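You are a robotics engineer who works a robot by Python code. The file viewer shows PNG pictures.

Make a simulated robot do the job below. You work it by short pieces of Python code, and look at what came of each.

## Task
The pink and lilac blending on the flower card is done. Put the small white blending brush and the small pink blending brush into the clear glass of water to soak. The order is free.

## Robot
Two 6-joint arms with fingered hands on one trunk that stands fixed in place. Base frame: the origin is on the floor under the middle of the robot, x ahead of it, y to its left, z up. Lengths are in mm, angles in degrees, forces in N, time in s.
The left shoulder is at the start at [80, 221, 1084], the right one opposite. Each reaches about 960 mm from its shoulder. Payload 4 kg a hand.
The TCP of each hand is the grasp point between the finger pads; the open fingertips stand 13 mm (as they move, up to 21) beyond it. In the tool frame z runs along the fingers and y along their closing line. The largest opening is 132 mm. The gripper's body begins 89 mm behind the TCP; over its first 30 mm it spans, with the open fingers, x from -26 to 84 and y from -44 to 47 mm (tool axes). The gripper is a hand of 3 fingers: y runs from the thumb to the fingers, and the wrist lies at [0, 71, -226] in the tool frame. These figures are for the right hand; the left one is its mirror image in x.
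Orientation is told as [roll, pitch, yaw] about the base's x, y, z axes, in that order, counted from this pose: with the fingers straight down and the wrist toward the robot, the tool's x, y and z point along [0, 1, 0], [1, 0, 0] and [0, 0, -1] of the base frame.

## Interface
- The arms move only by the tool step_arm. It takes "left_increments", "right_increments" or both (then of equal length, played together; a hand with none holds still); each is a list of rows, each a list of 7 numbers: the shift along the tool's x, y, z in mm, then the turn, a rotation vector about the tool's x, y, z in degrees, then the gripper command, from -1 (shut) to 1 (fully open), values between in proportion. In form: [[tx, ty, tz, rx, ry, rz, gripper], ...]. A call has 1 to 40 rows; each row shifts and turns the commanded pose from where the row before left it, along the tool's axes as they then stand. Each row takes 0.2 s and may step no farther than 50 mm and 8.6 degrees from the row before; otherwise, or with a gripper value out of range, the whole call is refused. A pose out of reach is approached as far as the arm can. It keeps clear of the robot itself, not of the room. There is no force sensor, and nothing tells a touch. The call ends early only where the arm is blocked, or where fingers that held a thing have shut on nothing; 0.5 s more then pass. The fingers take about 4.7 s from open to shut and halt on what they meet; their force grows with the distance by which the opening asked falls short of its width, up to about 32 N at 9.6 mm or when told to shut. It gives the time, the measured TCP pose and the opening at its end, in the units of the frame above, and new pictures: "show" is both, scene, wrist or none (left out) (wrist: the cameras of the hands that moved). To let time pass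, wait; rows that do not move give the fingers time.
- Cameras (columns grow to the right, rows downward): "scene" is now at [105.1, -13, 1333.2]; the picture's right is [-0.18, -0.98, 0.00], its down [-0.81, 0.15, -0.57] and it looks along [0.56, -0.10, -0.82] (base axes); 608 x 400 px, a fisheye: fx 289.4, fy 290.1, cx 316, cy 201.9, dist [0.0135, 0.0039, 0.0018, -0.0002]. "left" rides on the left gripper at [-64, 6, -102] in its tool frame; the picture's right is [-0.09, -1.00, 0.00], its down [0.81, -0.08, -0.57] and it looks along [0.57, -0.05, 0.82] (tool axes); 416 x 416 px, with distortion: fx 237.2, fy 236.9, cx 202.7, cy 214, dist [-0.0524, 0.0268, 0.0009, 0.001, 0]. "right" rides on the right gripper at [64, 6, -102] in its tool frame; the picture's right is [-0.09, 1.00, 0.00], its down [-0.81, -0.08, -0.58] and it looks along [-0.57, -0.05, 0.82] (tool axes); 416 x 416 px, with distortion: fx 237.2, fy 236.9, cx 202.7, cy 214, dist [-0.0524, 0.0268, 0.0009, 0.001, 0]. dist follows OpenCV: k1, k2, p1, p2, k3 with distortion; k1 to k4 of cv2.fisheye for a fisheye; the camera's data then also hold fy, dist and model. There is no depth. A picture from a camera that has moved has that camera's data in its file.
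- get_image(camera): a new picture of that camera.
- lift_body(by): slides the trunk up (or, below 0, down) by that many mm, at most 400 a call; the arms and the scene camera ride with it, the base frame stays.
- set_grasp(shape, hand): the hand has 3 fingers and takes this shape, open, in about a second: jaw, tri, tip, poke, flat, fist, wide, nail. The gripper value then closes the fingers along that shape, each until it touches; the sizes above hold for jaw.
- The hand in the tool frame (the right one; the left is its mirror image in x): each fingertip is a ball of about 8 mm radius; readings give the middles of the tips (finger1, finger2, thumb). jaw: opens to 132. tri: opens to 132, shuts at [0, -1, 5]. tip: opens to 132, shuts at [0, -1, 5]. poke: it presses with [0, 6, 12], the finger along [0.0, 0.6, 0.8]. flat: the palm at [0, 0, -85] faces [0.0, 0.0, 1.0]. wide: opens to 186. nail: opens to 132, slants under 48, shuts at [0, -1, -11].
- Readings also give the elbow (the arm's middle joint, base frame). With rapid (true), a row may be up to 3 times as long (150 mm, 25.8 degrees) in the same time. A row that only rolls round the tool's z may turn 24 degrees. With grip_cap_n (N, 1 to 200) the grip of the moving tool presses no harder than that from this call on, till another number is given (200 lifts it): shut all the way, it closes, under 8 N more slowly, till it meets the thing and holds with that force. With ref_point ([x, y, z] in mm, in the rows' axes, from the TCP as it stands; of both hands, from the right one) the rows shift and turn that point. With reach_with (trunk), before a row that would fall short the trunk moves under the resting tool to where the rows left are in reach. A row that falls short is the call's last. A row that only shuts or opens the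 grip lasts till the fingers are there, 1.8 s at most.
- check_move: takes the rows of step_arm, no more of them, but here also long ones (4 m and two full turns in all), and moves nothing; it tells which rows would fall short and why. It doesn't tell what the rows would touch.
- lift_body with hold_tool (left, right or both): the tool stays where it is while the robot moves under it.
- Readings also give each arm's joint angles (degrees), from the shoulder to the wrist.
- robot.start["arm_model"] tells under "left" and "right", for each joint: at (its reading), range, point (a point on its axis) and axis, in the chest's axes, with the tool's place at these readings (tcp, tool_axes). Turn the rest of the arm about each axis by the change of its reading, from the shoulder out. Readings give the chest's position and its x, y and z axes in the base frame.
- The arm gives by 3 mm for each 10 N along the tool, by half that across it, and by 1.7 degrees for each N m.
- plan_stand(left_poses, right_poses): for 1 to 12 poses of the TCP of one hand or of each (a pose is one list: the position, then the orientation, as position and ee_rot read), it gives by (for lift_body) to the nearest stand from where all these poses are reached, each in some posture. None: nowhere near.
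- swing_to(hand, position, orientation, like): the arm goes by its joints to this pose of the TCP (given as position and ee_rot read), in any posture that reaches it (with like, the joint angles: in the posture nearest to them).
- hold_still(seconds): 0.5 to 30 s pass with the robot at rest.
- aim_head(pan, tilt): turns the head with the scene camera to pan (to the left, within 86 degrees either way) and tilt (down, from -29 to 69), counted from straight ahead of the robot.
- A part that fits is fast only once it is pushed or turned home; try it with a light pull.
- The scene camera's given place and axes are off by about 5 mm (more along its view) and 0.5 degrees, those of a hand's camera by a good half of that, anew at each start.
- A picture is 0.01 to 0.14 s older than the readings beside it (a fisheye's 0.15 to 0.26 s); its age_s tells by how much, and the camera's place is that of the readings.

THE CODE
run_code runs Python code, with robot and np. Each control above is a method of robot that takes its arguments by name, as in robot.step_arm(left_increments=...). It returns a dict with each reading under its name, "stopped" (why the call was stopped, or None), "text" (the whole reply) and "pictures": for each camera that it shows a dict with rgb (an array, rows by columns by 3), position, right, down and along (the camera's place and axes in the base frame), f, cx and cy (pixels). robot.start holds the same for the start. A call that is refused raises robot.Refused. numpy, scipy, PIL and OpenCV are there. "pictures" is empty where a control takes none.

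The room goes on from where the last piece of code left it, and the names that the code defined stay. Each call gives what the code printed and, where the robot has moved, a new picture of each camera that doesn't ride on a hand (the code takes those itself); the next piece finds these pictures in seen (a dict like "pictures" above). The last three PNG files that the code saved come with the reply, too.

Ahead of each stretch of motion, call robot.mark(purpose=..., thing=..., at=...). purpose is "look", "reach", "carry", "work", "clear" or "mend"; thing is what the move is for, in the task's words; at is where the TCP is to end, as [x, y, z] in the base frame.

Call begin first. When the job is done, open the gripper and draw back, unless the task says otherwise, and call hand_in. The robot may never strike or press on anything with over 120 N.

Request:
begin()

```text
The code runs in /workdir/runs/start0.
clock: 0.0
left_position: [281.3, 427.6, 540.1]
left_ee_rot: [21.4, -19.4, -3.6]
left_grip_width: 131.8
left_shape: jaw
left_fingertips: [[-12.5, 73.9, 6.1], [12.5, 73.4, 5.0], [0.2, -74.4, 3.7]]
left_joint angles: [33.2, -23.3, 0.0, 125.8, -27.9, -108.4, -33.6]
left_elbow: [-14.1, 160.5, 724.6]
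right_position: [275.7, -198.7, 1153.5]
right_ee_rot: [0.0, 0.1, 0.1]
right_grip_width: 131.9
right_shape: jaw
right_fingertips: [[12.4, 74.2, 5.8], [-11.9, 74.6, 5.2], [0.0, -74.8, 4.5]]
right_joint angles: [-4.9, 79.7, 0.0, 125.3, -3.5, 115.0, 2.3]
right_elbow: [455.4, -189.8, 1054.0]
trunk travel left (down, up): [-336.0, 504.0]
chest position: [2.0, 0.8, 1084.7]
chest axes: [[1.0, -0.0002, -0.0018], [0.0002, 1.0, -0.0002], [0.0018, 0.0002, 1.0]]
head pan, tilt: [-10.3, 55.2]
at 0 s; pictures: scene
```

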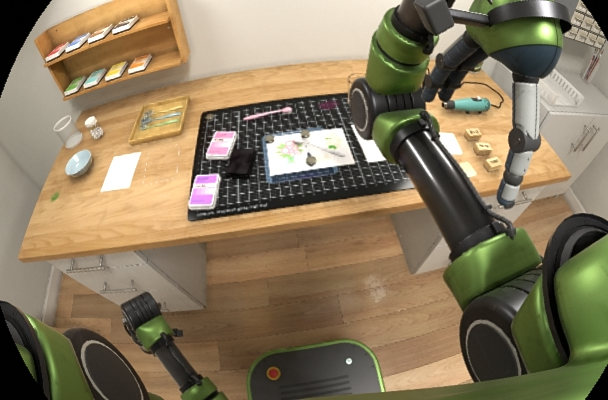

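```python
from PIL import Image
import cv2
print(robot.start.keys())
print(robot.start['text'])
print(robot.start['arm_model'])
s=robot.get_image(camera='scene')['pictures']['scene']
print({k:v for k,v in s.items() if k!='rgb'})
def save(p,name,box=None,z=3):
    im=Image.fromarray(p['rgb'])
    if box: im=im.crop(box)
    im=im.resize((im.width*z,im.height*z),Image.BICUBIC); im.save(name)
save(s,'s.png',None,3)
r=robot.get_image(camera='right')['pictures']['right']
l=robot.get_image(camera='left')['pictures']['left']
print({k:v for k,v in r.items() if k!='rgb'})
save(r,'r.png',None,3);save(l,'l.png',None,2)
```

```text
dict_keys(['stopped', 'text', 'clock', 'left_position', 'left_ee_rot', 'left_grip_width', 'left_shape', 'left_fingertips', 'left_joint angles', 'left_elbow', 'right_position', 'right_ee_rot', 'right_grip_width', 'right_shape', 'right_fingertips', 'right_joint angles', 'right_elbow', 'trunk travel left (down, up)', 'chest position', 'chest axes', 'head pan, tilt', 'pictures', 'arm_model'])
clock: 0.0
left_position: [281.3, 427.6, 540.1]
left_ee_rot: [21.4, -19.4, -3.6]
left_grip_width: 131.8
left_shape: jaw
left_fingertips: [[-12.5, 73.9, 6.1], [12.5, 73.4, 5.0], [0.2, -74.4, 3.7]]
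left_joint angles: [33.2, -23.3, 0.0, 125.8, -27.9, -108.4, -33.6]
left_elbow: [-14.1, 160.5, 724.6]
right_position: [275.7, -198.7, 1153.5]
right_ee_rot: [0.0, 0.1, 0.1]
right_grip_width: 131.9
right_shape: jaw
right_fingertips: [[12.4, 74.2, 5.8], [-11.9, 74.6, 5.2], [0.0, -74.8, 4.5]]
right_joint angles: [-4.9, 79.7, 0.0, 125.3, -3.5, 115.0, 2.3]
right_elbow: [455.4, -189.8, 1054.0]
trunk travel left (down, up): [-336.0, 504.0]
chest position: [2.0, 0.8, 1084.7]
chest axes: [[1.0, -0.0002, -0.0018], [0.0002, 1.0, -0.0002], [0.0018, 0.0002, 1.0]]
head pan, tilt: [-10.3, 55.2]
{'left': {'at': [33.21, -23.26, 0.0, 125.83, -27.85, -108.35, -33.59], 'range': [[-107.0, 107.0], [-66.0, 124.0], [0.0, 0.0], [2.0, 147.0], [-164.0, 164.0], [-115.0, 115.0], [-172.0, 172.0]], 'point': [[77.9, 220.6, 103.9], [78.0, 220.6, 0.3], [41.1, 196.3, -103.1], [-16.0, 158.7, -359.4], [80.3, 221.7, -372.4], [270.1, 346.0, -321.4], [245.9, 367.2, -383.6]], 'axis': [[-0.0018, -0.0002, 1.0], [0.5477, -0.8367, 0.0008], [0.0, 0.0, 0.0], [0.5477, -0.8367, 0.0008], [-0.8162, -0.5345, -0.2192], [0.5702, -0.684, -0.4551], [0.3455, -0.3029, 0.8882]], 'slides': [False, False, False, False, False, False, False], 'tcp': [279.8, 428.0, -543.0], 'tool_axes': [[-0.0626, 0.9369, 0.3439], [0.9394, -0.0611, 0.3374], [0.3371, 0.3442, -0.8763]]}, 'right': {'at': [-4.89, 79.73, 0.0, 125.31, -3.49, 115.01, 2.28], 'range': [[-107.0, 107.0], [-66.0, 124.0], [0.0, 0.0], [2.0, 147.0], [-164.0, 164.0], [-115.0, 115.0], [-172.0, 172.0]], 'point': [[77.9, -221.1, 103.8], [78.1, -221.0, 0.2], [188.4, -211.6, -19.6], [452.5, -189.0, -28.6], [440.4, -190.1, 86.6], [341.9, -198.5, 297.1], [297.0, -198.5, 243.4]], 'axis': [[0.0018, 0.0002, -1.0], [0.0852, -0.9964, 0.0], [0.0, 0.0, 0.0], [0.0852, -0.9964, 0.0], [-0.4234, -0.0362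, 0.9052], [0.0302, -0.9992, -0.0259], [-0.6415, 0.0005, -0.7671]], 'slides': [False, False, False, False, False, False, False], 'tcp': [271.6, -198.4, 71.4], 'tool_axes': [[0.0003, 1.0, 0.0003], [1.0, -0.0003, 0.0016], [0.0016, 0.0003, -1.0]]}}
{'position': array([ 105.1,  -13. , 1333.2]), 'right': array([-1.791e-01, -9.838e-01,  5.000e-04]), 'down': array([-0.8087,  0.1469, -0.5696]), 'along': array([ 0.5603, -0.1024, -0.8219]), 'f': 289.4, 'cx': 316.0, 'cy': 201.9, 'fy': 290.1, 'dist': array([ 0.0135,  0.0039,  0.0018, -0.0002]), 'model': 'fisheye', 'age_s': 0.227}
{'position': array([ 282. , -134.6, 1255.2]), 'right': array([ 0.9956, -0.0932, -0.0025]), 'down': array([-0.0747, -0.8139,  0.5762]), 'along': array([-0.0557, -0.5735, -0.8173]), 'f': 237.2, 'cx': 202.7, 'cy': 214.0, 'fy': 236.9, 'dist': array([-0.0524,  0.0268,  0.0009,  0.001 ,  0.    ]), 'model': 'radial', 'age_s': 0.098}
at 0 s; pictures: s.png, r.png, l.png
```

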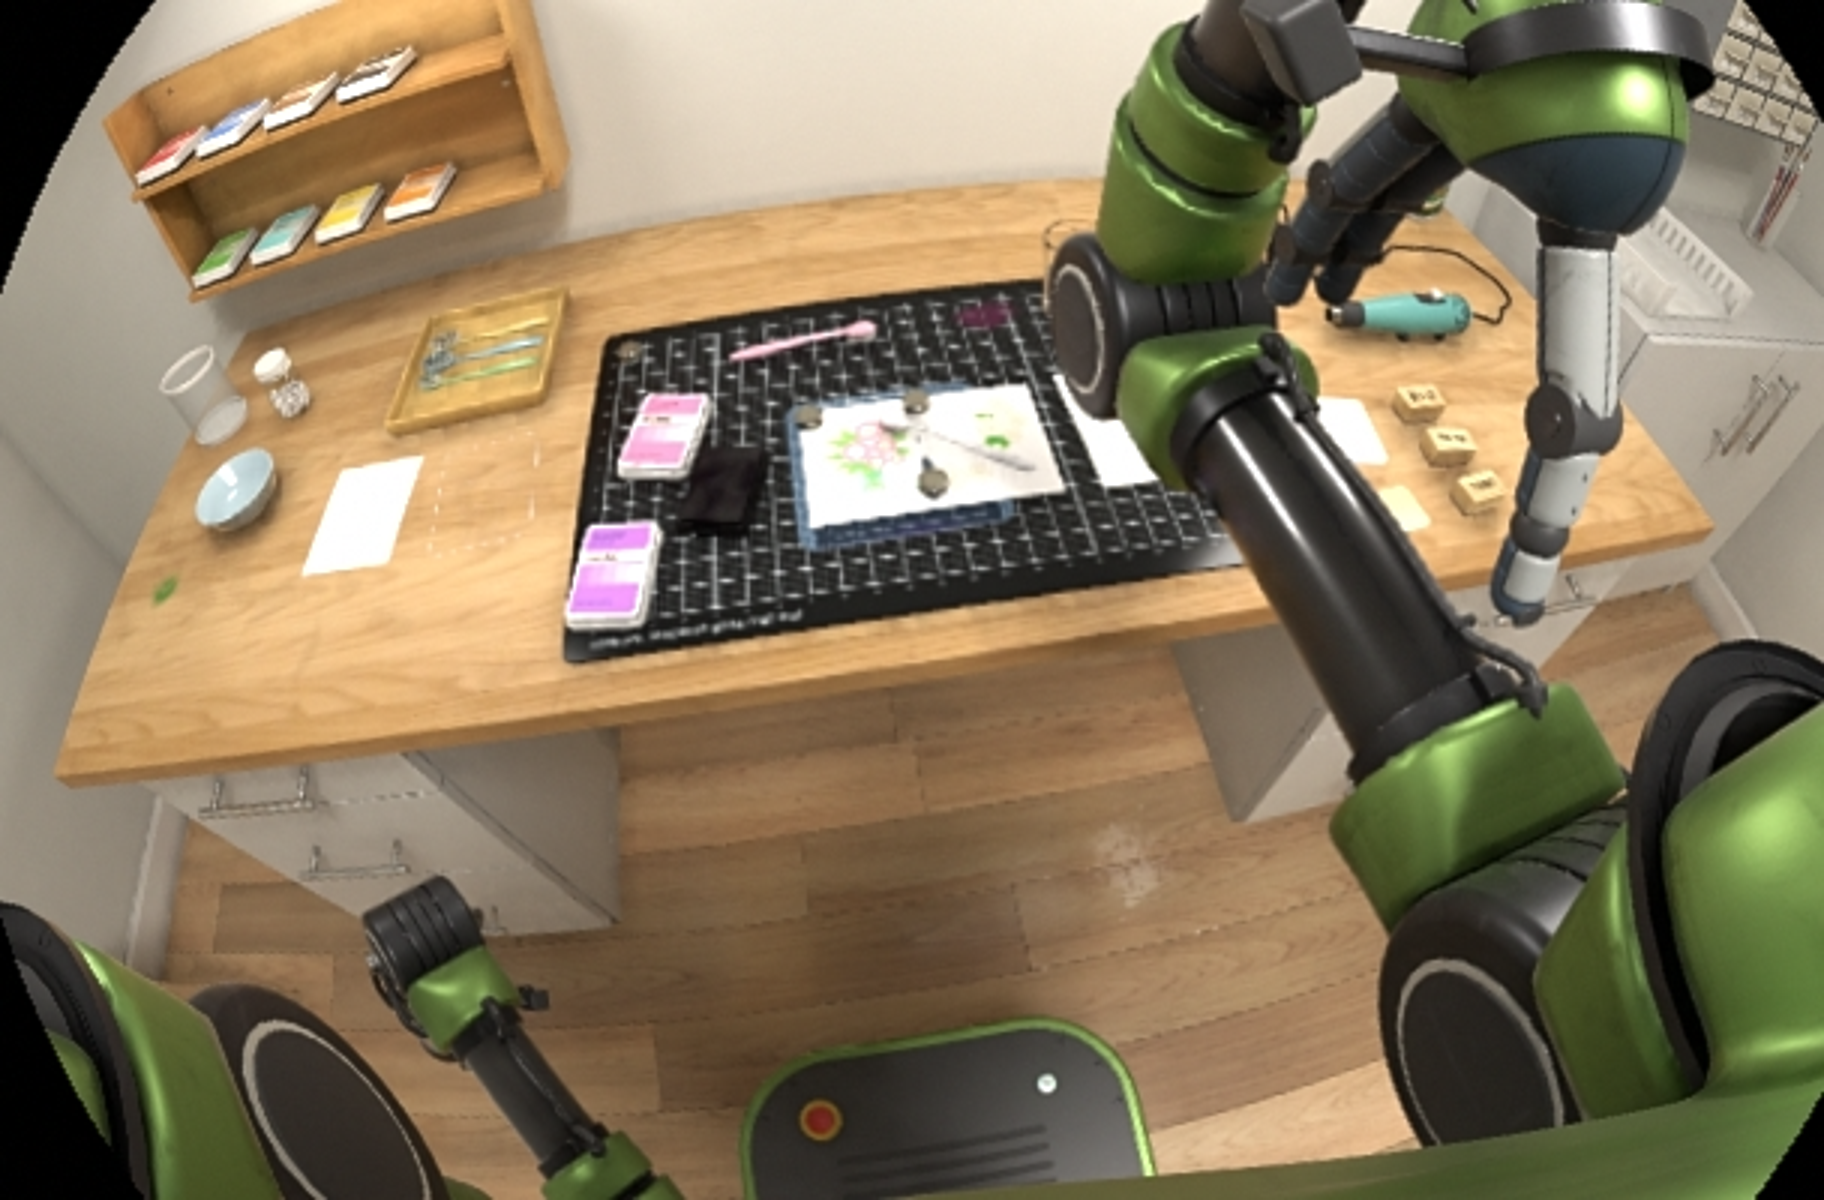

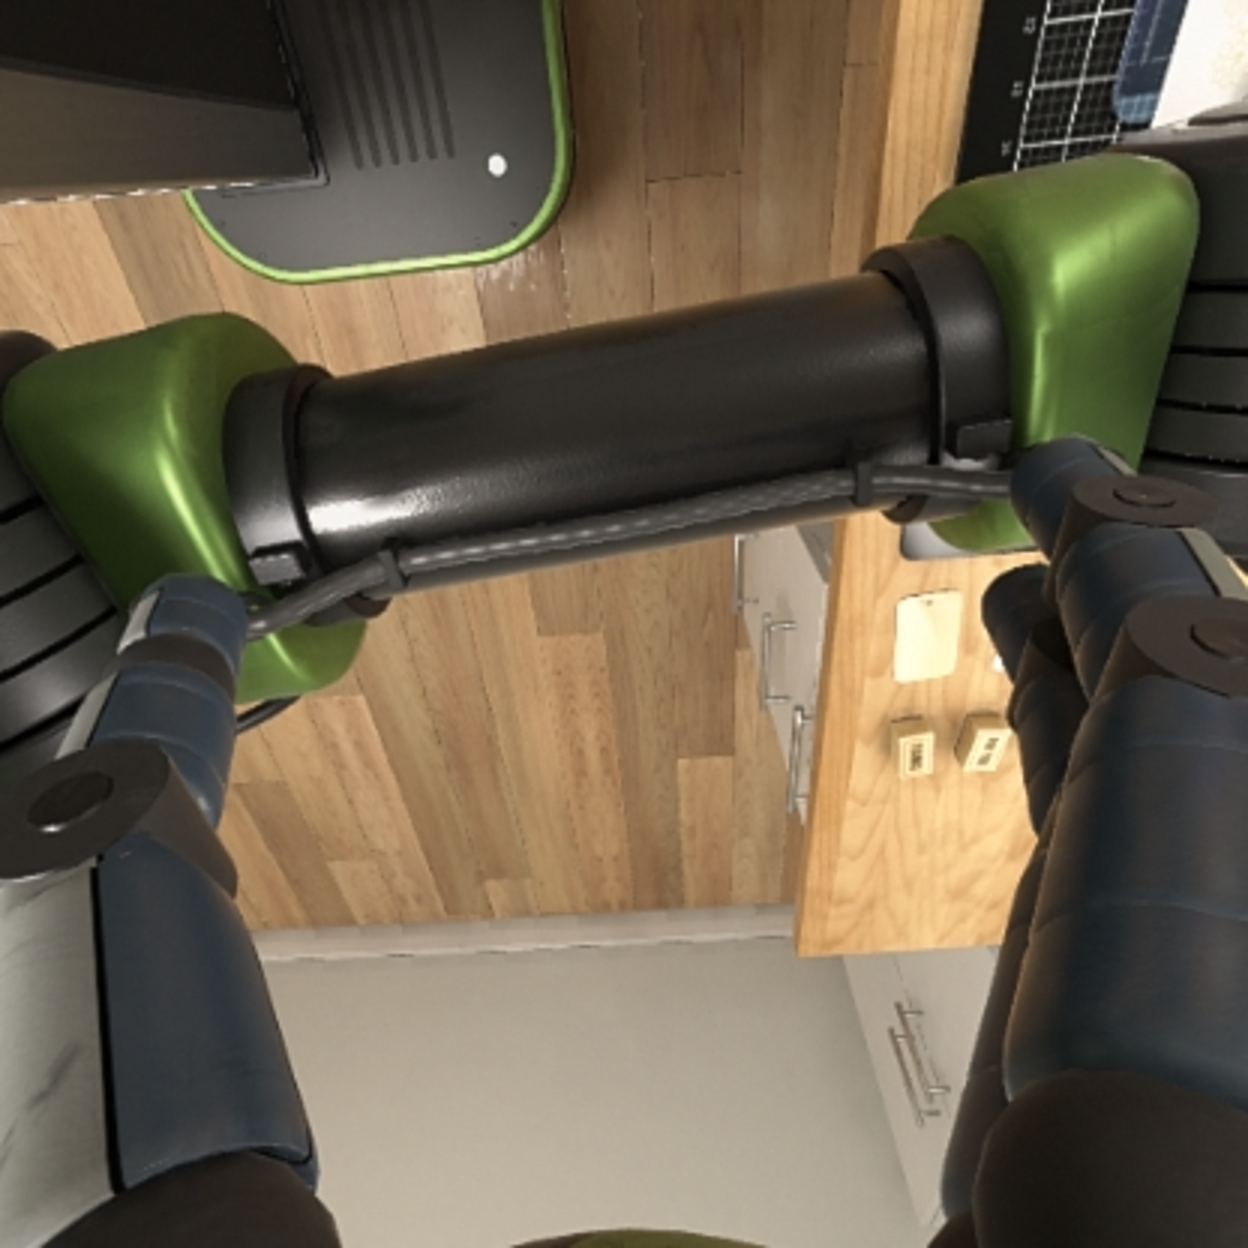

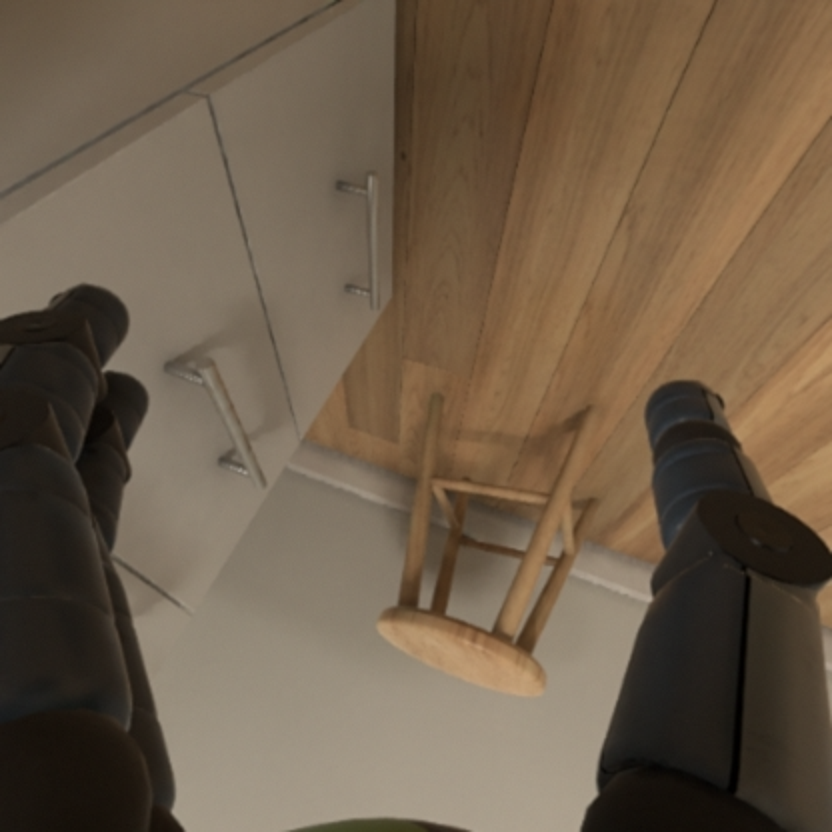

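```python
def avg(cam,n=6):
    ps=[robot.get_image(camera=cam)['pictures'][cam] for _ in range(n)]
    p=dict(ps[-1]); p['rgb']=np.mean([q['rgb'] for q in ps],0).round().astype(np.uint8); return p
s0=avg('scene'); r0=avg('right')
save(s0,'a.png',(230,60,390,190),9)
save(s0,'b.png',(40,80,200,200),8)
```

```text
at 0 s; pictures: a.png, b.png
```

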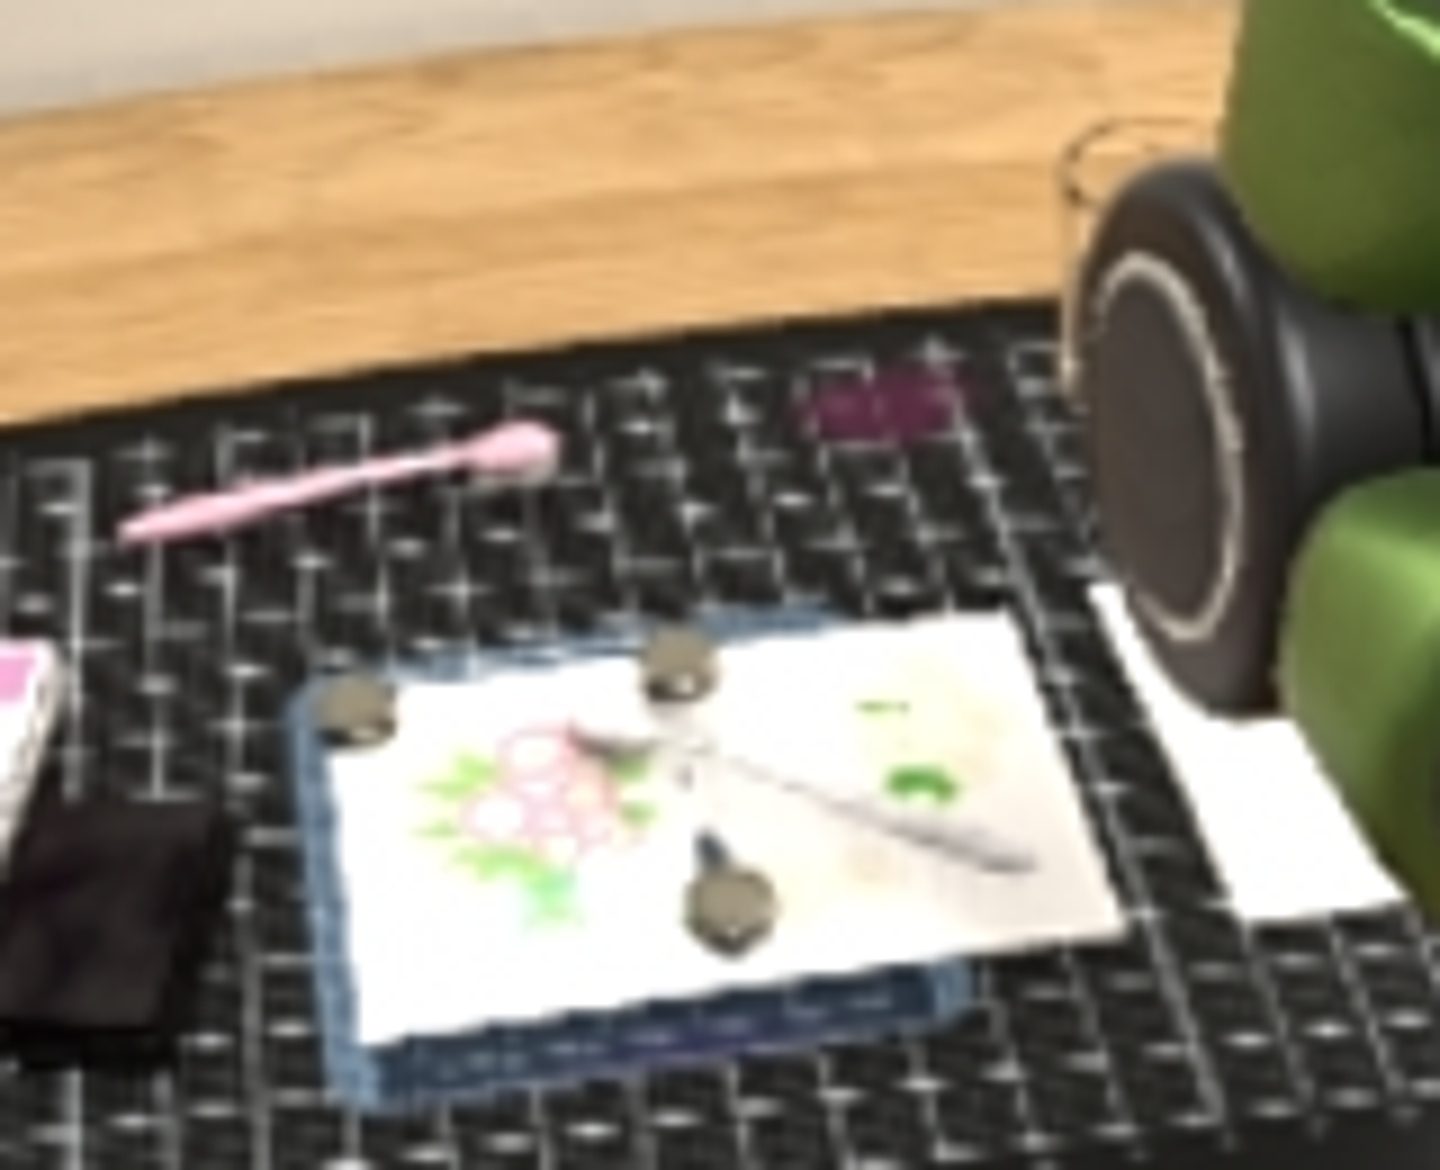

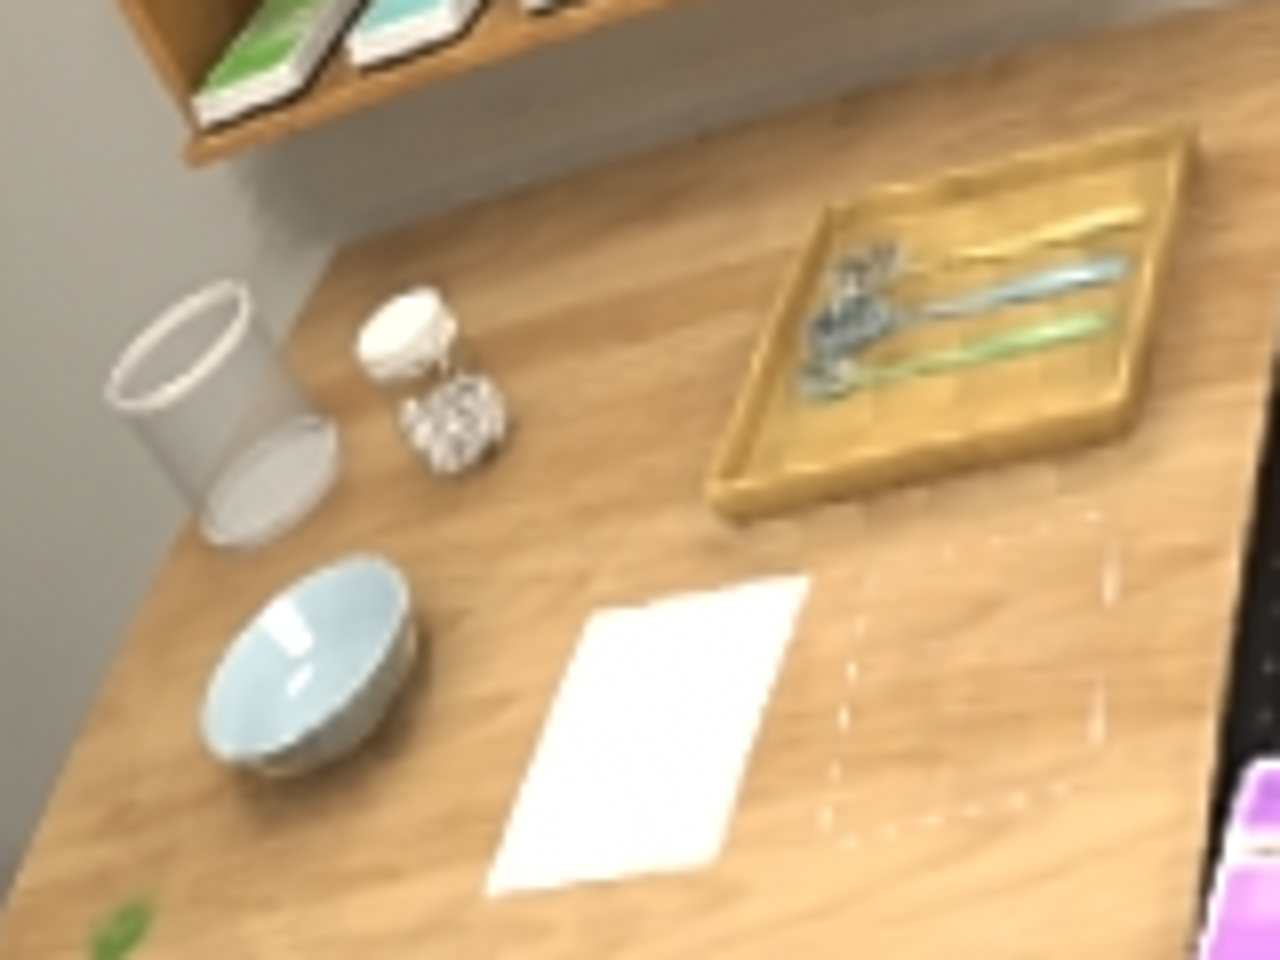

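```python
from scipy.spatial.transform import Rotation as Rot, Slerp
def Kmat(p): return np.array([[p['f'],0,p['cx']],[0,p.get('fy',p['f']),p['cy']],[0,0,1.]])
def ray(p,u,v):
    pt=np.array([[[u,v]]],float)
    if p['model']=='fisheye': x,y=cv2.fisheye.undistortPoints(pt,Kmat(p),np.array(p['dist'],float))[0,0]
    else: x,y=cv2.undistortPoints(pt,Kmat(p),np.array(p['dist'],float))[0,0]
    d=x*np.array(p['right'])+y*np.array(p['down'])+np.array(p['along'])
    return np.array(p['position'],float),d/np.linalg.norm(d)
def proj(p,X):
    X=np.atleast_2d(np.array(X,float))-p['position']
    c=np.stack([X@p['right'],X@p['down'],X@p['along']],1)
    if p['model']=='fisheye': q,_=cv2.fisheye.projectPoints(c[None],np.zeros(3),np.zeros(3),Kmat(p),np.array(p['dist'],float))
    else: q,_=cv2.projectPoints(c,np.zeros(3),np.zeros(3),Kmat(p),np.array(p['dist'],float))
    return q.reshape(-1,2)
def onz(p,u,v,z):
    o,d=ray(p,u,v); return o+d*(z-o[2])/d[2]
def tri(*obs):
    A=np.zeros((3,3));b=np.zeros(3);rs=[ray(*o) for o in obs]
    for o,d in rs:
        M=np.eye(3)-np.outer(d,d);A+=M;b+=M@o
    X=np.linalg.solve(A,b)
    return X.round(1),[round(float(np.linalg.norm(np.cross(X-o,d))),1) for o,d in rs]
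def px(box,z,a,b): return (box[0]+(a+.5)/z-.5, box[1]+(b+.5)/z-.5)
np.set_printoptions(suppress=True,precision=2,linewidth=160)
save(s0,'a.png',(430,110,590,220),8)
save(r0,'b.png',(250,170,350,330),7)
save(r0,'c.png',(280,0,416,90),8)
```

```text
at 0 s; pictures: a.png, b.png, c.png
```

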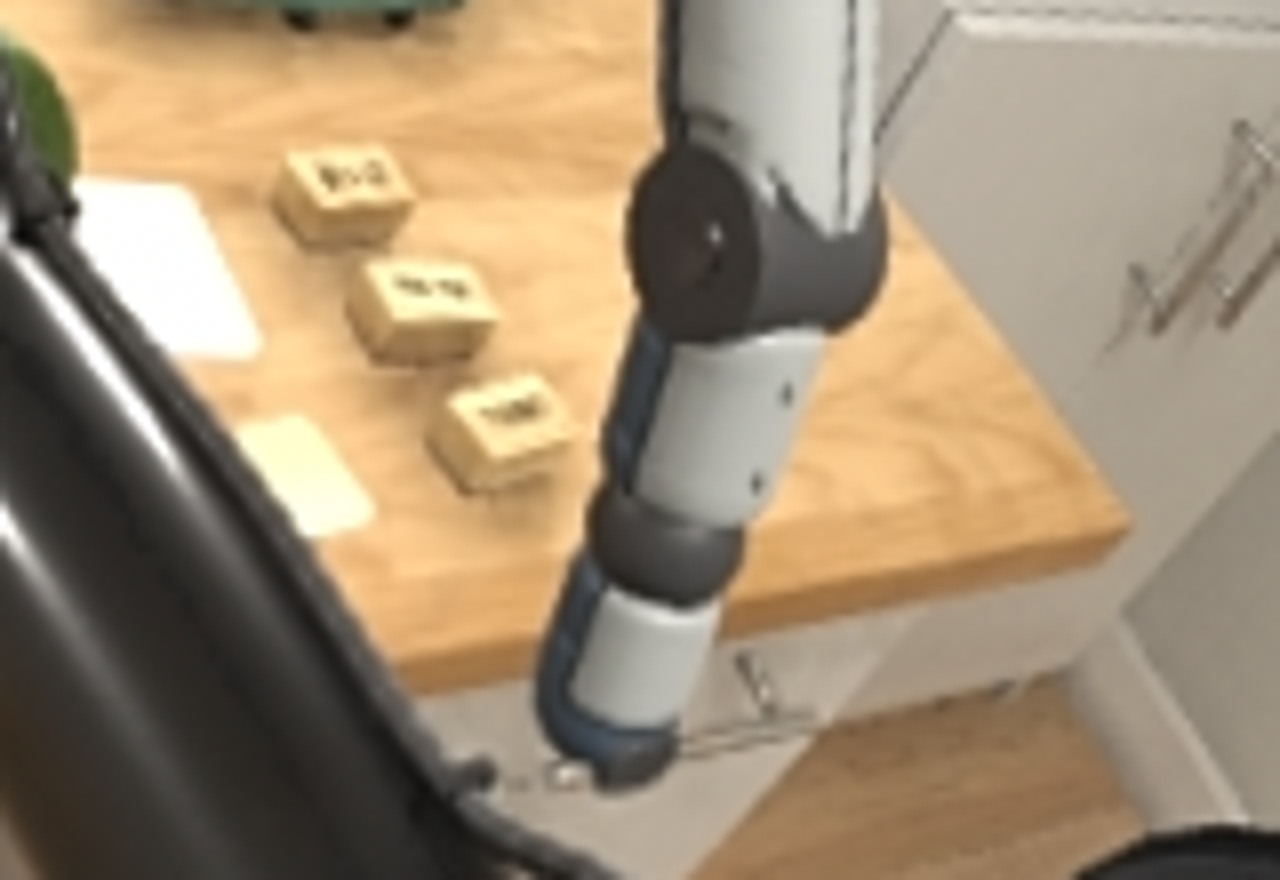

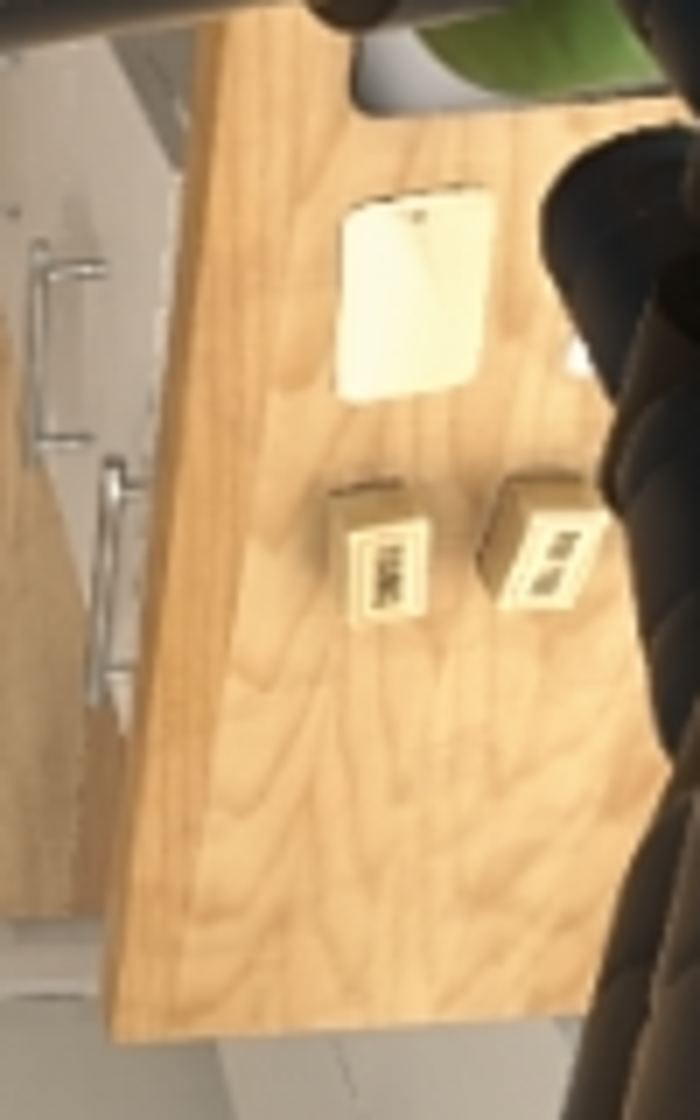

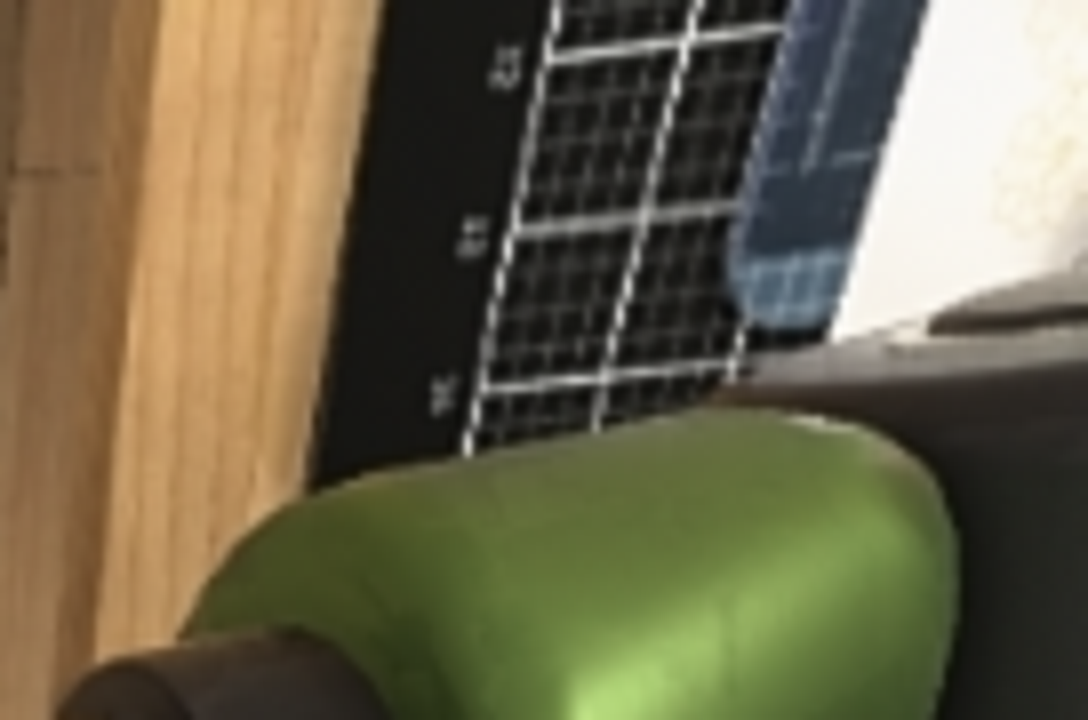

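```python
A=(430,110);B=(250,170);C=(280,0);D=(230,60)
print('tag',tri((s0,*px(A,8,378,518)),(r0,*px(B,7,336,405))))
print('tag2',tri((s0,*px(A,8,305,412)),(r0,*px(B,7,478,380))))
print('stamp',tri((s0,*px(A,8,511,410)),(r0,*px(B,7,386,575))))
print('stamp2',tri((s0,*px(A,8,432,287)),(r0,*px(B,7,556,562))))
print('corner',tri((s0,*px(A,8,1133,523)),(r0,*px(B,7,168,1042))))
print('plat',tri((s0,*px(D,9,972,1010)),(r0,*px(C,8,738,318))))
for z in (830,850,870,900):
    print(z,[onz(r0,*px(C,8,*q),z) for q in [(549,57),(513,232),(483,387),(604,376)]])
```

```text
tag (array([ 478.1, -516.7,  802.5]), [2.7, 2.7])
tag2 (array([ 523.9, -508.1,  806.3]), [3.8, 3.8])
stamp (array([ 496.1, -575.8,  828.6]), [2.7, 2.7])
stamp2 (array([ 559.2, -581. ,  824.2]), [3.7, 3.7])
corner (array([  511. , -1180.4,   651.2]), [4.0, 4.0])
plat (array([ 540. , -144.1,  809. ]), [0.8, 0.8])
830 [array([ 484.43, -103.06,  830.  ]), array([ 484.53, -126.49,  830.  ]), array([ 484.74, -149.31,  830.  ]), array([ 506.69, -149.64,  830.  ])]
850 [array([ 474.9 , -104.54,  850.  ]), array([ 475.  , -126.87,  850.  ]), array([ 475.21, -148.62,  850.  ]), array([ 496.12, -148.93,  850.  ])]
870 [array([ 465.38, -106.02,  870.  ]), array([ 465.47, -127.25,  870.  ]), array([ 465.67, -147.93,  870.  ]), array([ 485.55, -148.22,  870.  ])]
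900 [array([ 451.1 , -108.25,  900.  ]), array([ 451.18, -127.82,  900.  ]), array([ 451.37, -146.89,  900.  ]), array([ 469.7 , -147.16,  900.  ])]
at 0 s; pictures: none, as the robot has not moved
```

```python
for n,q,z in [('pink tail',(120,535),810),('pink headtip',(560,438),822),('pink neck',(460,457),820),('white tail',(1035,858),813),('white headtip',(572,718),825),('mag1',(678,662),815),('mag2',(730,902),815),('mag3',(358,708),815),('glass left base',(1070,385),805),('glass left rim',(1066,170),900),('glass left rim',(1066,170),920),('glass rim far',(1160,120),910),('table back',(700,45),802)]:
    print(n,onz(s0,*px(D,9,*q),z))
print(onz(s0,60/3,765/3,802),onz(s0,900/3,660/3,802),onz(s0,1713/3,525/3,802))
```

```text
pink tail [788.13  78.83 810.  ]
pink headtip [790.82 -66.61 822.  ]
pink neck [790.13 -33.87 820.  ]
white tail [ 587.12 -173.45  813.  ]
white headtip [653.51 -53.45 825.  ]
mag1 [682.65 -88.28 815.  ]
mag2 [583.47 -87.1  815.  ]
mag3 [681.42   7.22 815.  ]
glass left base [ 813.92 -243.97  805.  ]
glass left rim [ 801.99 -232.24  900.  ]
glass left rim [ 769.82 -222.11  920.  ]
glass rim far [ 813.3  -265.73  910.  ]
table back [1084.22 -158.65  802.  ]
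[436.69 801.76 802.  ] [427.   -36.97 802.  ] [ 422.76 -927.18  802.  ]
at 0 s; pictures: none, as the robot has not moved
```

```python
from scipy.optimize import least_squares
AM=robot.start['arm_model']
R0=np.array([[0,1,0],[1,0,0],[0,0,-1.]]).T
def e2R(e): return Rot.from_euler('xyz',e,degrees=True).as_matrix()@R0
def R2e(R): return Rot.from_matrix(R@R0.T).as_euler('xyz',degrees=True)
chest0=np.array(robot.start['chest position'])
def fk(h,q,dz=0):
    m=AM[h];R=np.eye(3);t=np.zeros(3);pts=[]
    for i in range(7):
        p=np.array(m['point'][i]);a=np.array(m['axis'][i])
        pts.append(R@p+t)
        if np.linalg.norm(a)<.5: continue
        Ri=Rot.from_rotvec(a/np.linalg.norm(a)*np.radians(q[i]-m['at'][i])).as_matrix()
        t=R@(p-Ri@p)+t;R=R@Ri
    c=chest0+[0,0,dz]
    return R@np.array(m['tcp'])+t+c, R@np.array(m['tool_axes']).T, np.array(pts)+c
for h in('left','right'):
    p,R,_=fk(h,robot.start[h+'_joint angles']);print(p,R2e(R), R2e(R.T))
IDX=[0,1,3,4,5,6]
def ik(h,p,R,dz=0,seed=None,n=25):
    rg=np.array(AM[h]['range'])[IDX];out=[];rng=np.random.default_rng(0)
    def full(x):
        q=np.zeros(7);q[IDX]=x;return q
    def f(x):
        a,b,_=fk(h,full(x),dz);return np.r_[a-p,200*Rot.from_matrix(b@R.T).as_rotvec()]
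    seeds=[np.clip(np.array(seed,float)[IDX],rg[:,0]+.01,rg[:,1]-.01)] if seed is not None else [rng.uniform(rg[:,0],rg[:,1]) for _ in range(n)]
    for s in seeds:
        r=least_squares(f,s,bounds=(rg[:,0],rg[:,1]),max_nfev=60)
        if seed is not None: return full(r.x),np.linalg.norm(r.fun)
        if np.linalg.norm(r.fun)<1 and not any(np.abs(full(r.x)-o).max()<2 for o in out): out.append(full(r.x))
    return out
def show(n,h,p,R,dz):
    so=ik(h,np.array(p,float),R,dz,n=10)
    print(n,h,dz,'none' if not so else '')
    for q in so: print('    ',q.round(0),'elbow',fk(h,q,dz)[2][3].round(0))
for dz in (0,150):
    show('white151','right',[605,-140,812],e2R([0,0,151]),dz)
    show('white-29','right',[605,-140,812],e2R([0,0,-29]),dz)
    show('pink180','right',[789,45,810],e2R([0,0,181]),dz)
    show('pink180','left',[789,45,810],e2R([0,0,181]),dz)
```

```text
[281.16 428.54 541.3 ] [ 21.39 -19.6   -3.69] [ 20.91 -20.11  -3.7 ]
[ 273.61 -197.57 1156.04] [ 0.   -0.04 -0.03] [ 0.04 -0.   -0.03]
white151 right 0 
     [-14.  33.   0. 109. 153. 108.  26.] elbow [ 310. -163.  792.]
     [ -14.   33.    0.  109.  -27. -108. -154.] elbow [ 310. -163.  792.]
white-29 right 0 none
pink180 right 0 
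     [ -22.   65.    0.   44.  -14.  -72. -159.] elbow [408. -84. 959.]
pink180 left 0 
     [ -16.   58.    0.   58.  -11.  -77. -165.] elbow [406. 131. 920.]
white151 right 150 
     [-14.  20.   0. 101. 154.  89.  36.] elbow [ 239. -181.  895.]
     [ -14.   20.    0.  101.  -26.  -89. -144.] elbow [ 239. -181.  895.]
white-29 right 150 none
pink180 right 150 
     [-22.  64.   0.  21. 162.  48.  29.] elbow [ 407.  -85. 1104.]
     [ -22.   64.    0.   21.  -18.  -48. -151.] elbow [ 407.  -85. 1105.]
pink180 left 150 
     [ -16.   52.    0.   45.  -12.  -58. -161.] elbow [ 387.  136. 1034.]
at 0 s; pictures: none, as the robot has not moved
```

```python
def Rrel(az,tilt,xup):
    a,t=np.radians([az,tilt]);z=np.array([np.cos(a)*np.cos(t),np.sin(a)*np.cos(t),-np.sin(t)])
    up=np.array([np.cos(a)*np.sin(t),np.sin(a)*np.sin(t),np.cos(t)]);x=up*xup
    return np.stack([x,np.cross(z,x),z],1)
for az in (0,30,60,90):
    show(f'up az{az}','right',[810,-272,935],Rrel(az,18,1),120)
for az in (-90,-60,-30,0):
    show(f'down az{az}','right',[810,-272,935],Rrel(az,18,-1),120)
for az in (-90,-60,):
    show(f'left az{az}','left',[810,-272,935],Rrel(az,18,-1),120)
```

```text
up az0 right 120 
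     [ 13.  27.   0.  89.  60. -66.  49.] elbow [ 280. -268.  889.]
     [  13.   27.    0.   89. -120.   66. -131.] elbow [ 280. -268.  889.]
up az30 right 120 
     [ 21.  42.   0.  63.  77. -96.  26.] elbow [ 342. -319.  952.]
     [  21.   42.    0.   63. -103.   96. -154.] elbow [ 342. -319.  952.]
up az60 right 120 none
up az90 right 120 none
down az-90 right 120 none
down az-60 right 120 none
down az-30 right 120 
     [-11.  37.   0.  72. -75. -88. -32.] elbow [ 331. -170.  928.]
     [-11.  37.   0.  72. 105.  88. 148.] elbow [ 331. -170.  928.]
down az0 right 120 
     [ -2.  25.   0.  92. 129.  59. 124.] elbow [ 274. -213.  882.]
     [ -2.  25.   0.  92. -51. -59. -56.] elbow [ 274. -213.  882.]
left az-90 left 120 none
left az-60 left 120 none
at 0 s; pictures: none, as the robot has not moved
```

```python
CP=np.array([64,6,-102.]);CR=np.array([-0.0932,0.9956,0.0]);CA=np.array([-.572,-.054,.818]);CD=np.cross(CA,CR)
def camat(p,R):
    c=dict(r0);c.update(position=p+R@CP,right=R@CR,down=R@CD,along=R@CA);return c
q0=np.array(robot.start['right_joint angles'])
q1,e=ik('right',np.array([602,-146,930.]),e2R([0,0,151]),100,seed=[-14,20,0,101,154,89,36]);print(q1,e)
for t in np.linspace(0,1,11):
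    q=q0+(q1-q0)*t;p,R,pts=fk('right',q,100);c=camat(p,R)
    print(round(t,1),p.round(0),R2e(R).round(0),'z',R[:,2],'cam',c['position'].round(0),c['along'],'glass',proj(c,[810,-275,900])[0].round(0),'white',proj(c,[610,-130,810])[0].round(0))
```

```text
[-13.28  34.56   0.   110.12 152.5  110.59  24.5 ] 3.3859577714697497e-13
0.0 [ 274. -198. 1256.] [ 0. -0. -0.] z [ 0.  0. -1.] cam [ 280. -134. 1358.] [-0.05 -0.57 -0.82] glass [502. 110.] white [380.  29.]
0.1 [ 289. -240. 1248.] [-7.  6. 13.] z [-0.08 -0.15 -0.99] cam [ 287. -162. 1339.] [ 0.02 -0.68 -0.73] glass [518. 140.] white [442.   7.]
0.2 [ 318. -278. 1241.] [-12.  13.  27.] z [-0.11 -0.29 -0.95] cam [ 304. -192. 1324.] [ 0.14 -0.74 -0.65] glass [501. 179.] white [502.   5.]
0.3 [ 360. -308. 1231.] [-13.  20.  41.] z [-0.1  -0.39 -0.91] cam [ 329. -220. 1308.] [ 0.29 -0.74 -0.6 ] glass [459. 214.] white [534.  31.]
0.4 [ 411. -325. 1214.] [-12.  25.  57.] z [-0.05 -0.47 -0.88] cam [ 363. -244. 1290.] [ 0.43 -0.68 -0.59] glass [406. 238.] white [522.  77.]
0.5 [ 467. -327. 1188.] [-9. 28. 75.] z [ 0.02 -0.49 -0.87] cam [ 404. -259. 1266.] [ 0.56 -0.56 -0.61] glass [348. 251.] white [481. 121.]
0.6 [ 520. -314. 1151.] [-4. 28. 92.] z [ 0.09 -0.47 -0.88] cam [ 447. -266. 1234.] [ 0.64 -0.39 -0.66] glass [289. 254.] white [430. 151.]
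0.7 [ 565. -287. 1103.] [  0.  25. 109.] z [ 0.13 -0.39 -0.91] cam [ 489. -263. 1194.] [ 0.66 -0.18 -0.73] glass [226. 249.] white [377. 168.]
0.8 [ 596. -248. 1048.] [  3.  18. 125.] z [ 0.14 -0.28 -0.95] cam [ 526. -250. 1145.] [ 0.61  0.05 -0.79] glass [154. 238.] white [324. 172.]
0.9 [ 609. -199.  988.] [  3.  10. 139.] z [ 0.09 -0.15 -0.98] cam [ 552. -228. 1091.] [ 0.5   0.27 -0.82] glass [ 54. 221.] white [269. 167.]
1.0 [ 602. -146.  930.] [  0.   0. 151.] z [-0. -0. -1.] cam [ 566. -199. 1032.] [ 0.32  0.47 -0.82] glass [-197.  191.] white [205. 152.]
at 0 s; pictures: none, as the robot has not moved
```

```python
ST={'last':robot.start}
def cur():
    r=ST['last'];return np.array(r['right_position'],float),e2R(r['right_ee_rot'])
def rows_from(poses,g,start=None):
    p,R=start if start is not None else cur();rows=[]
    gs=g if np.ndim(g) else [g]*len(poses)
    for (p2,R2),gg in zip(poses,gs):
        rows.append([*(R.T@(p2-p)),*np.degrees(Rot.from_matrix(R.T@R2).as_rotvec()),gg]);p,R=p2,R2
    return [[float(v) for v in r] for r in rows]
def rep(r):
    ST['last']=r
    print('stopped',r['stopped'],'t',r['clock'],'pos',r['right_position'],'rot',r['right_ee_rot'],'w',r['right_grip_width'],'q',r['right_joint angles'],'elbow',r['right_elbow'],'tips',r['right_fingertips'],'chest',r.get('chest position'))
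def ease(n):
    t=np.arange(1,n+1)/n;return .5*t+.5*(3*t**2-2*t**3)
def mx(rows):
    a=np.array(rows);return len(a),np.linalg.norm(a[:,:3],axis=1).max().round(1),np.linalg.norm(a[:,3:6],axis=1).max().round(1)
robot.mark(purpose='reach',thing='small white blending brush',at=[602,-146,930])
rep(robot.lift_body(by=100))
s1=avg('scene')
qa=q0+(q1-q0)*.75
def bump(t): 
    b=np.zeros(7);b[5]=-4*np.sin(np.pi*t);return b
poses=[fk('right',q0+(q1-q0)*t+bump(t),100)[:2] for t in .75*ease(20)]
rows=rows_from(poses,1.0);print(mx(rows))
print(robot.check_move(right_increments=rows)['text'])
```

```text
stopped None t 1.8 pos [276.0, -198.3, 1253.3] rot [0.0, 0.2, 0.1] w 131.9 q [-4.9, 79.5, 0.0, 125.4, -3.5, 115.1, 2.3] elbow [452.8, -189.7, 1151.7] tips [[12.4, 74.2, 5.8], [-11.9, 74.6, 5.2], [0.0, -74.8, 4.5]] chest [2.2, -0.3, 1183.3]
(20, np.float64(30.4), np.float64(7.8))
every row is in reach
right fingertips at the last pose, as now bent (base frame): [[547.0, -223.0, 1050.0], [568.0, -212.0, 1050.0], [621.0, -337.0, 1112.0]]
at 2 s; pictures: scene
```

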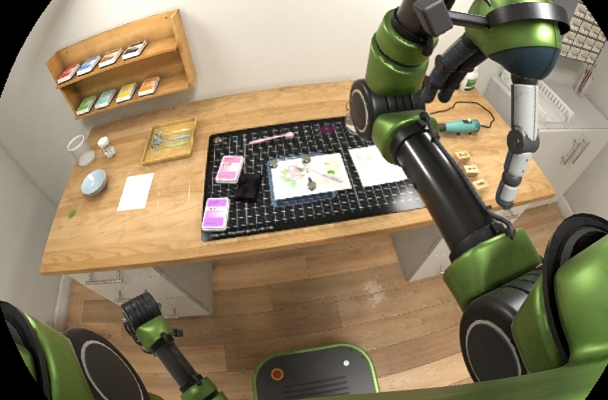

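```python
rows=rows_from(poses,np.linspace(1,0.1,len(poses)))
rep(robot.step_arm(right_increments=rows))
r2=avg('right');s2=avg('scene')
save(r2,'r.png',None,3);save(s2,'s.png',(200,50,480,240),5)
```

```text
stopped None t 7.0 pos [589.8, -276.6, 1086.2] rot [1.2, 24.3, 118.0] w 72.5 q [-11.2, 46.4, 0.0, 114.5, 113.3, 109.1, 18.4] elbow [374.2, -160.0, 950.9] tips [[12.0, 43.8, 5.1], [-11.4, 44.7, 4.6], [-0.2, -45.3, 4.2]] chest [2.2, -0.1, 1183.3]
at 7 s; pictures: scene, r.png, s.png
```

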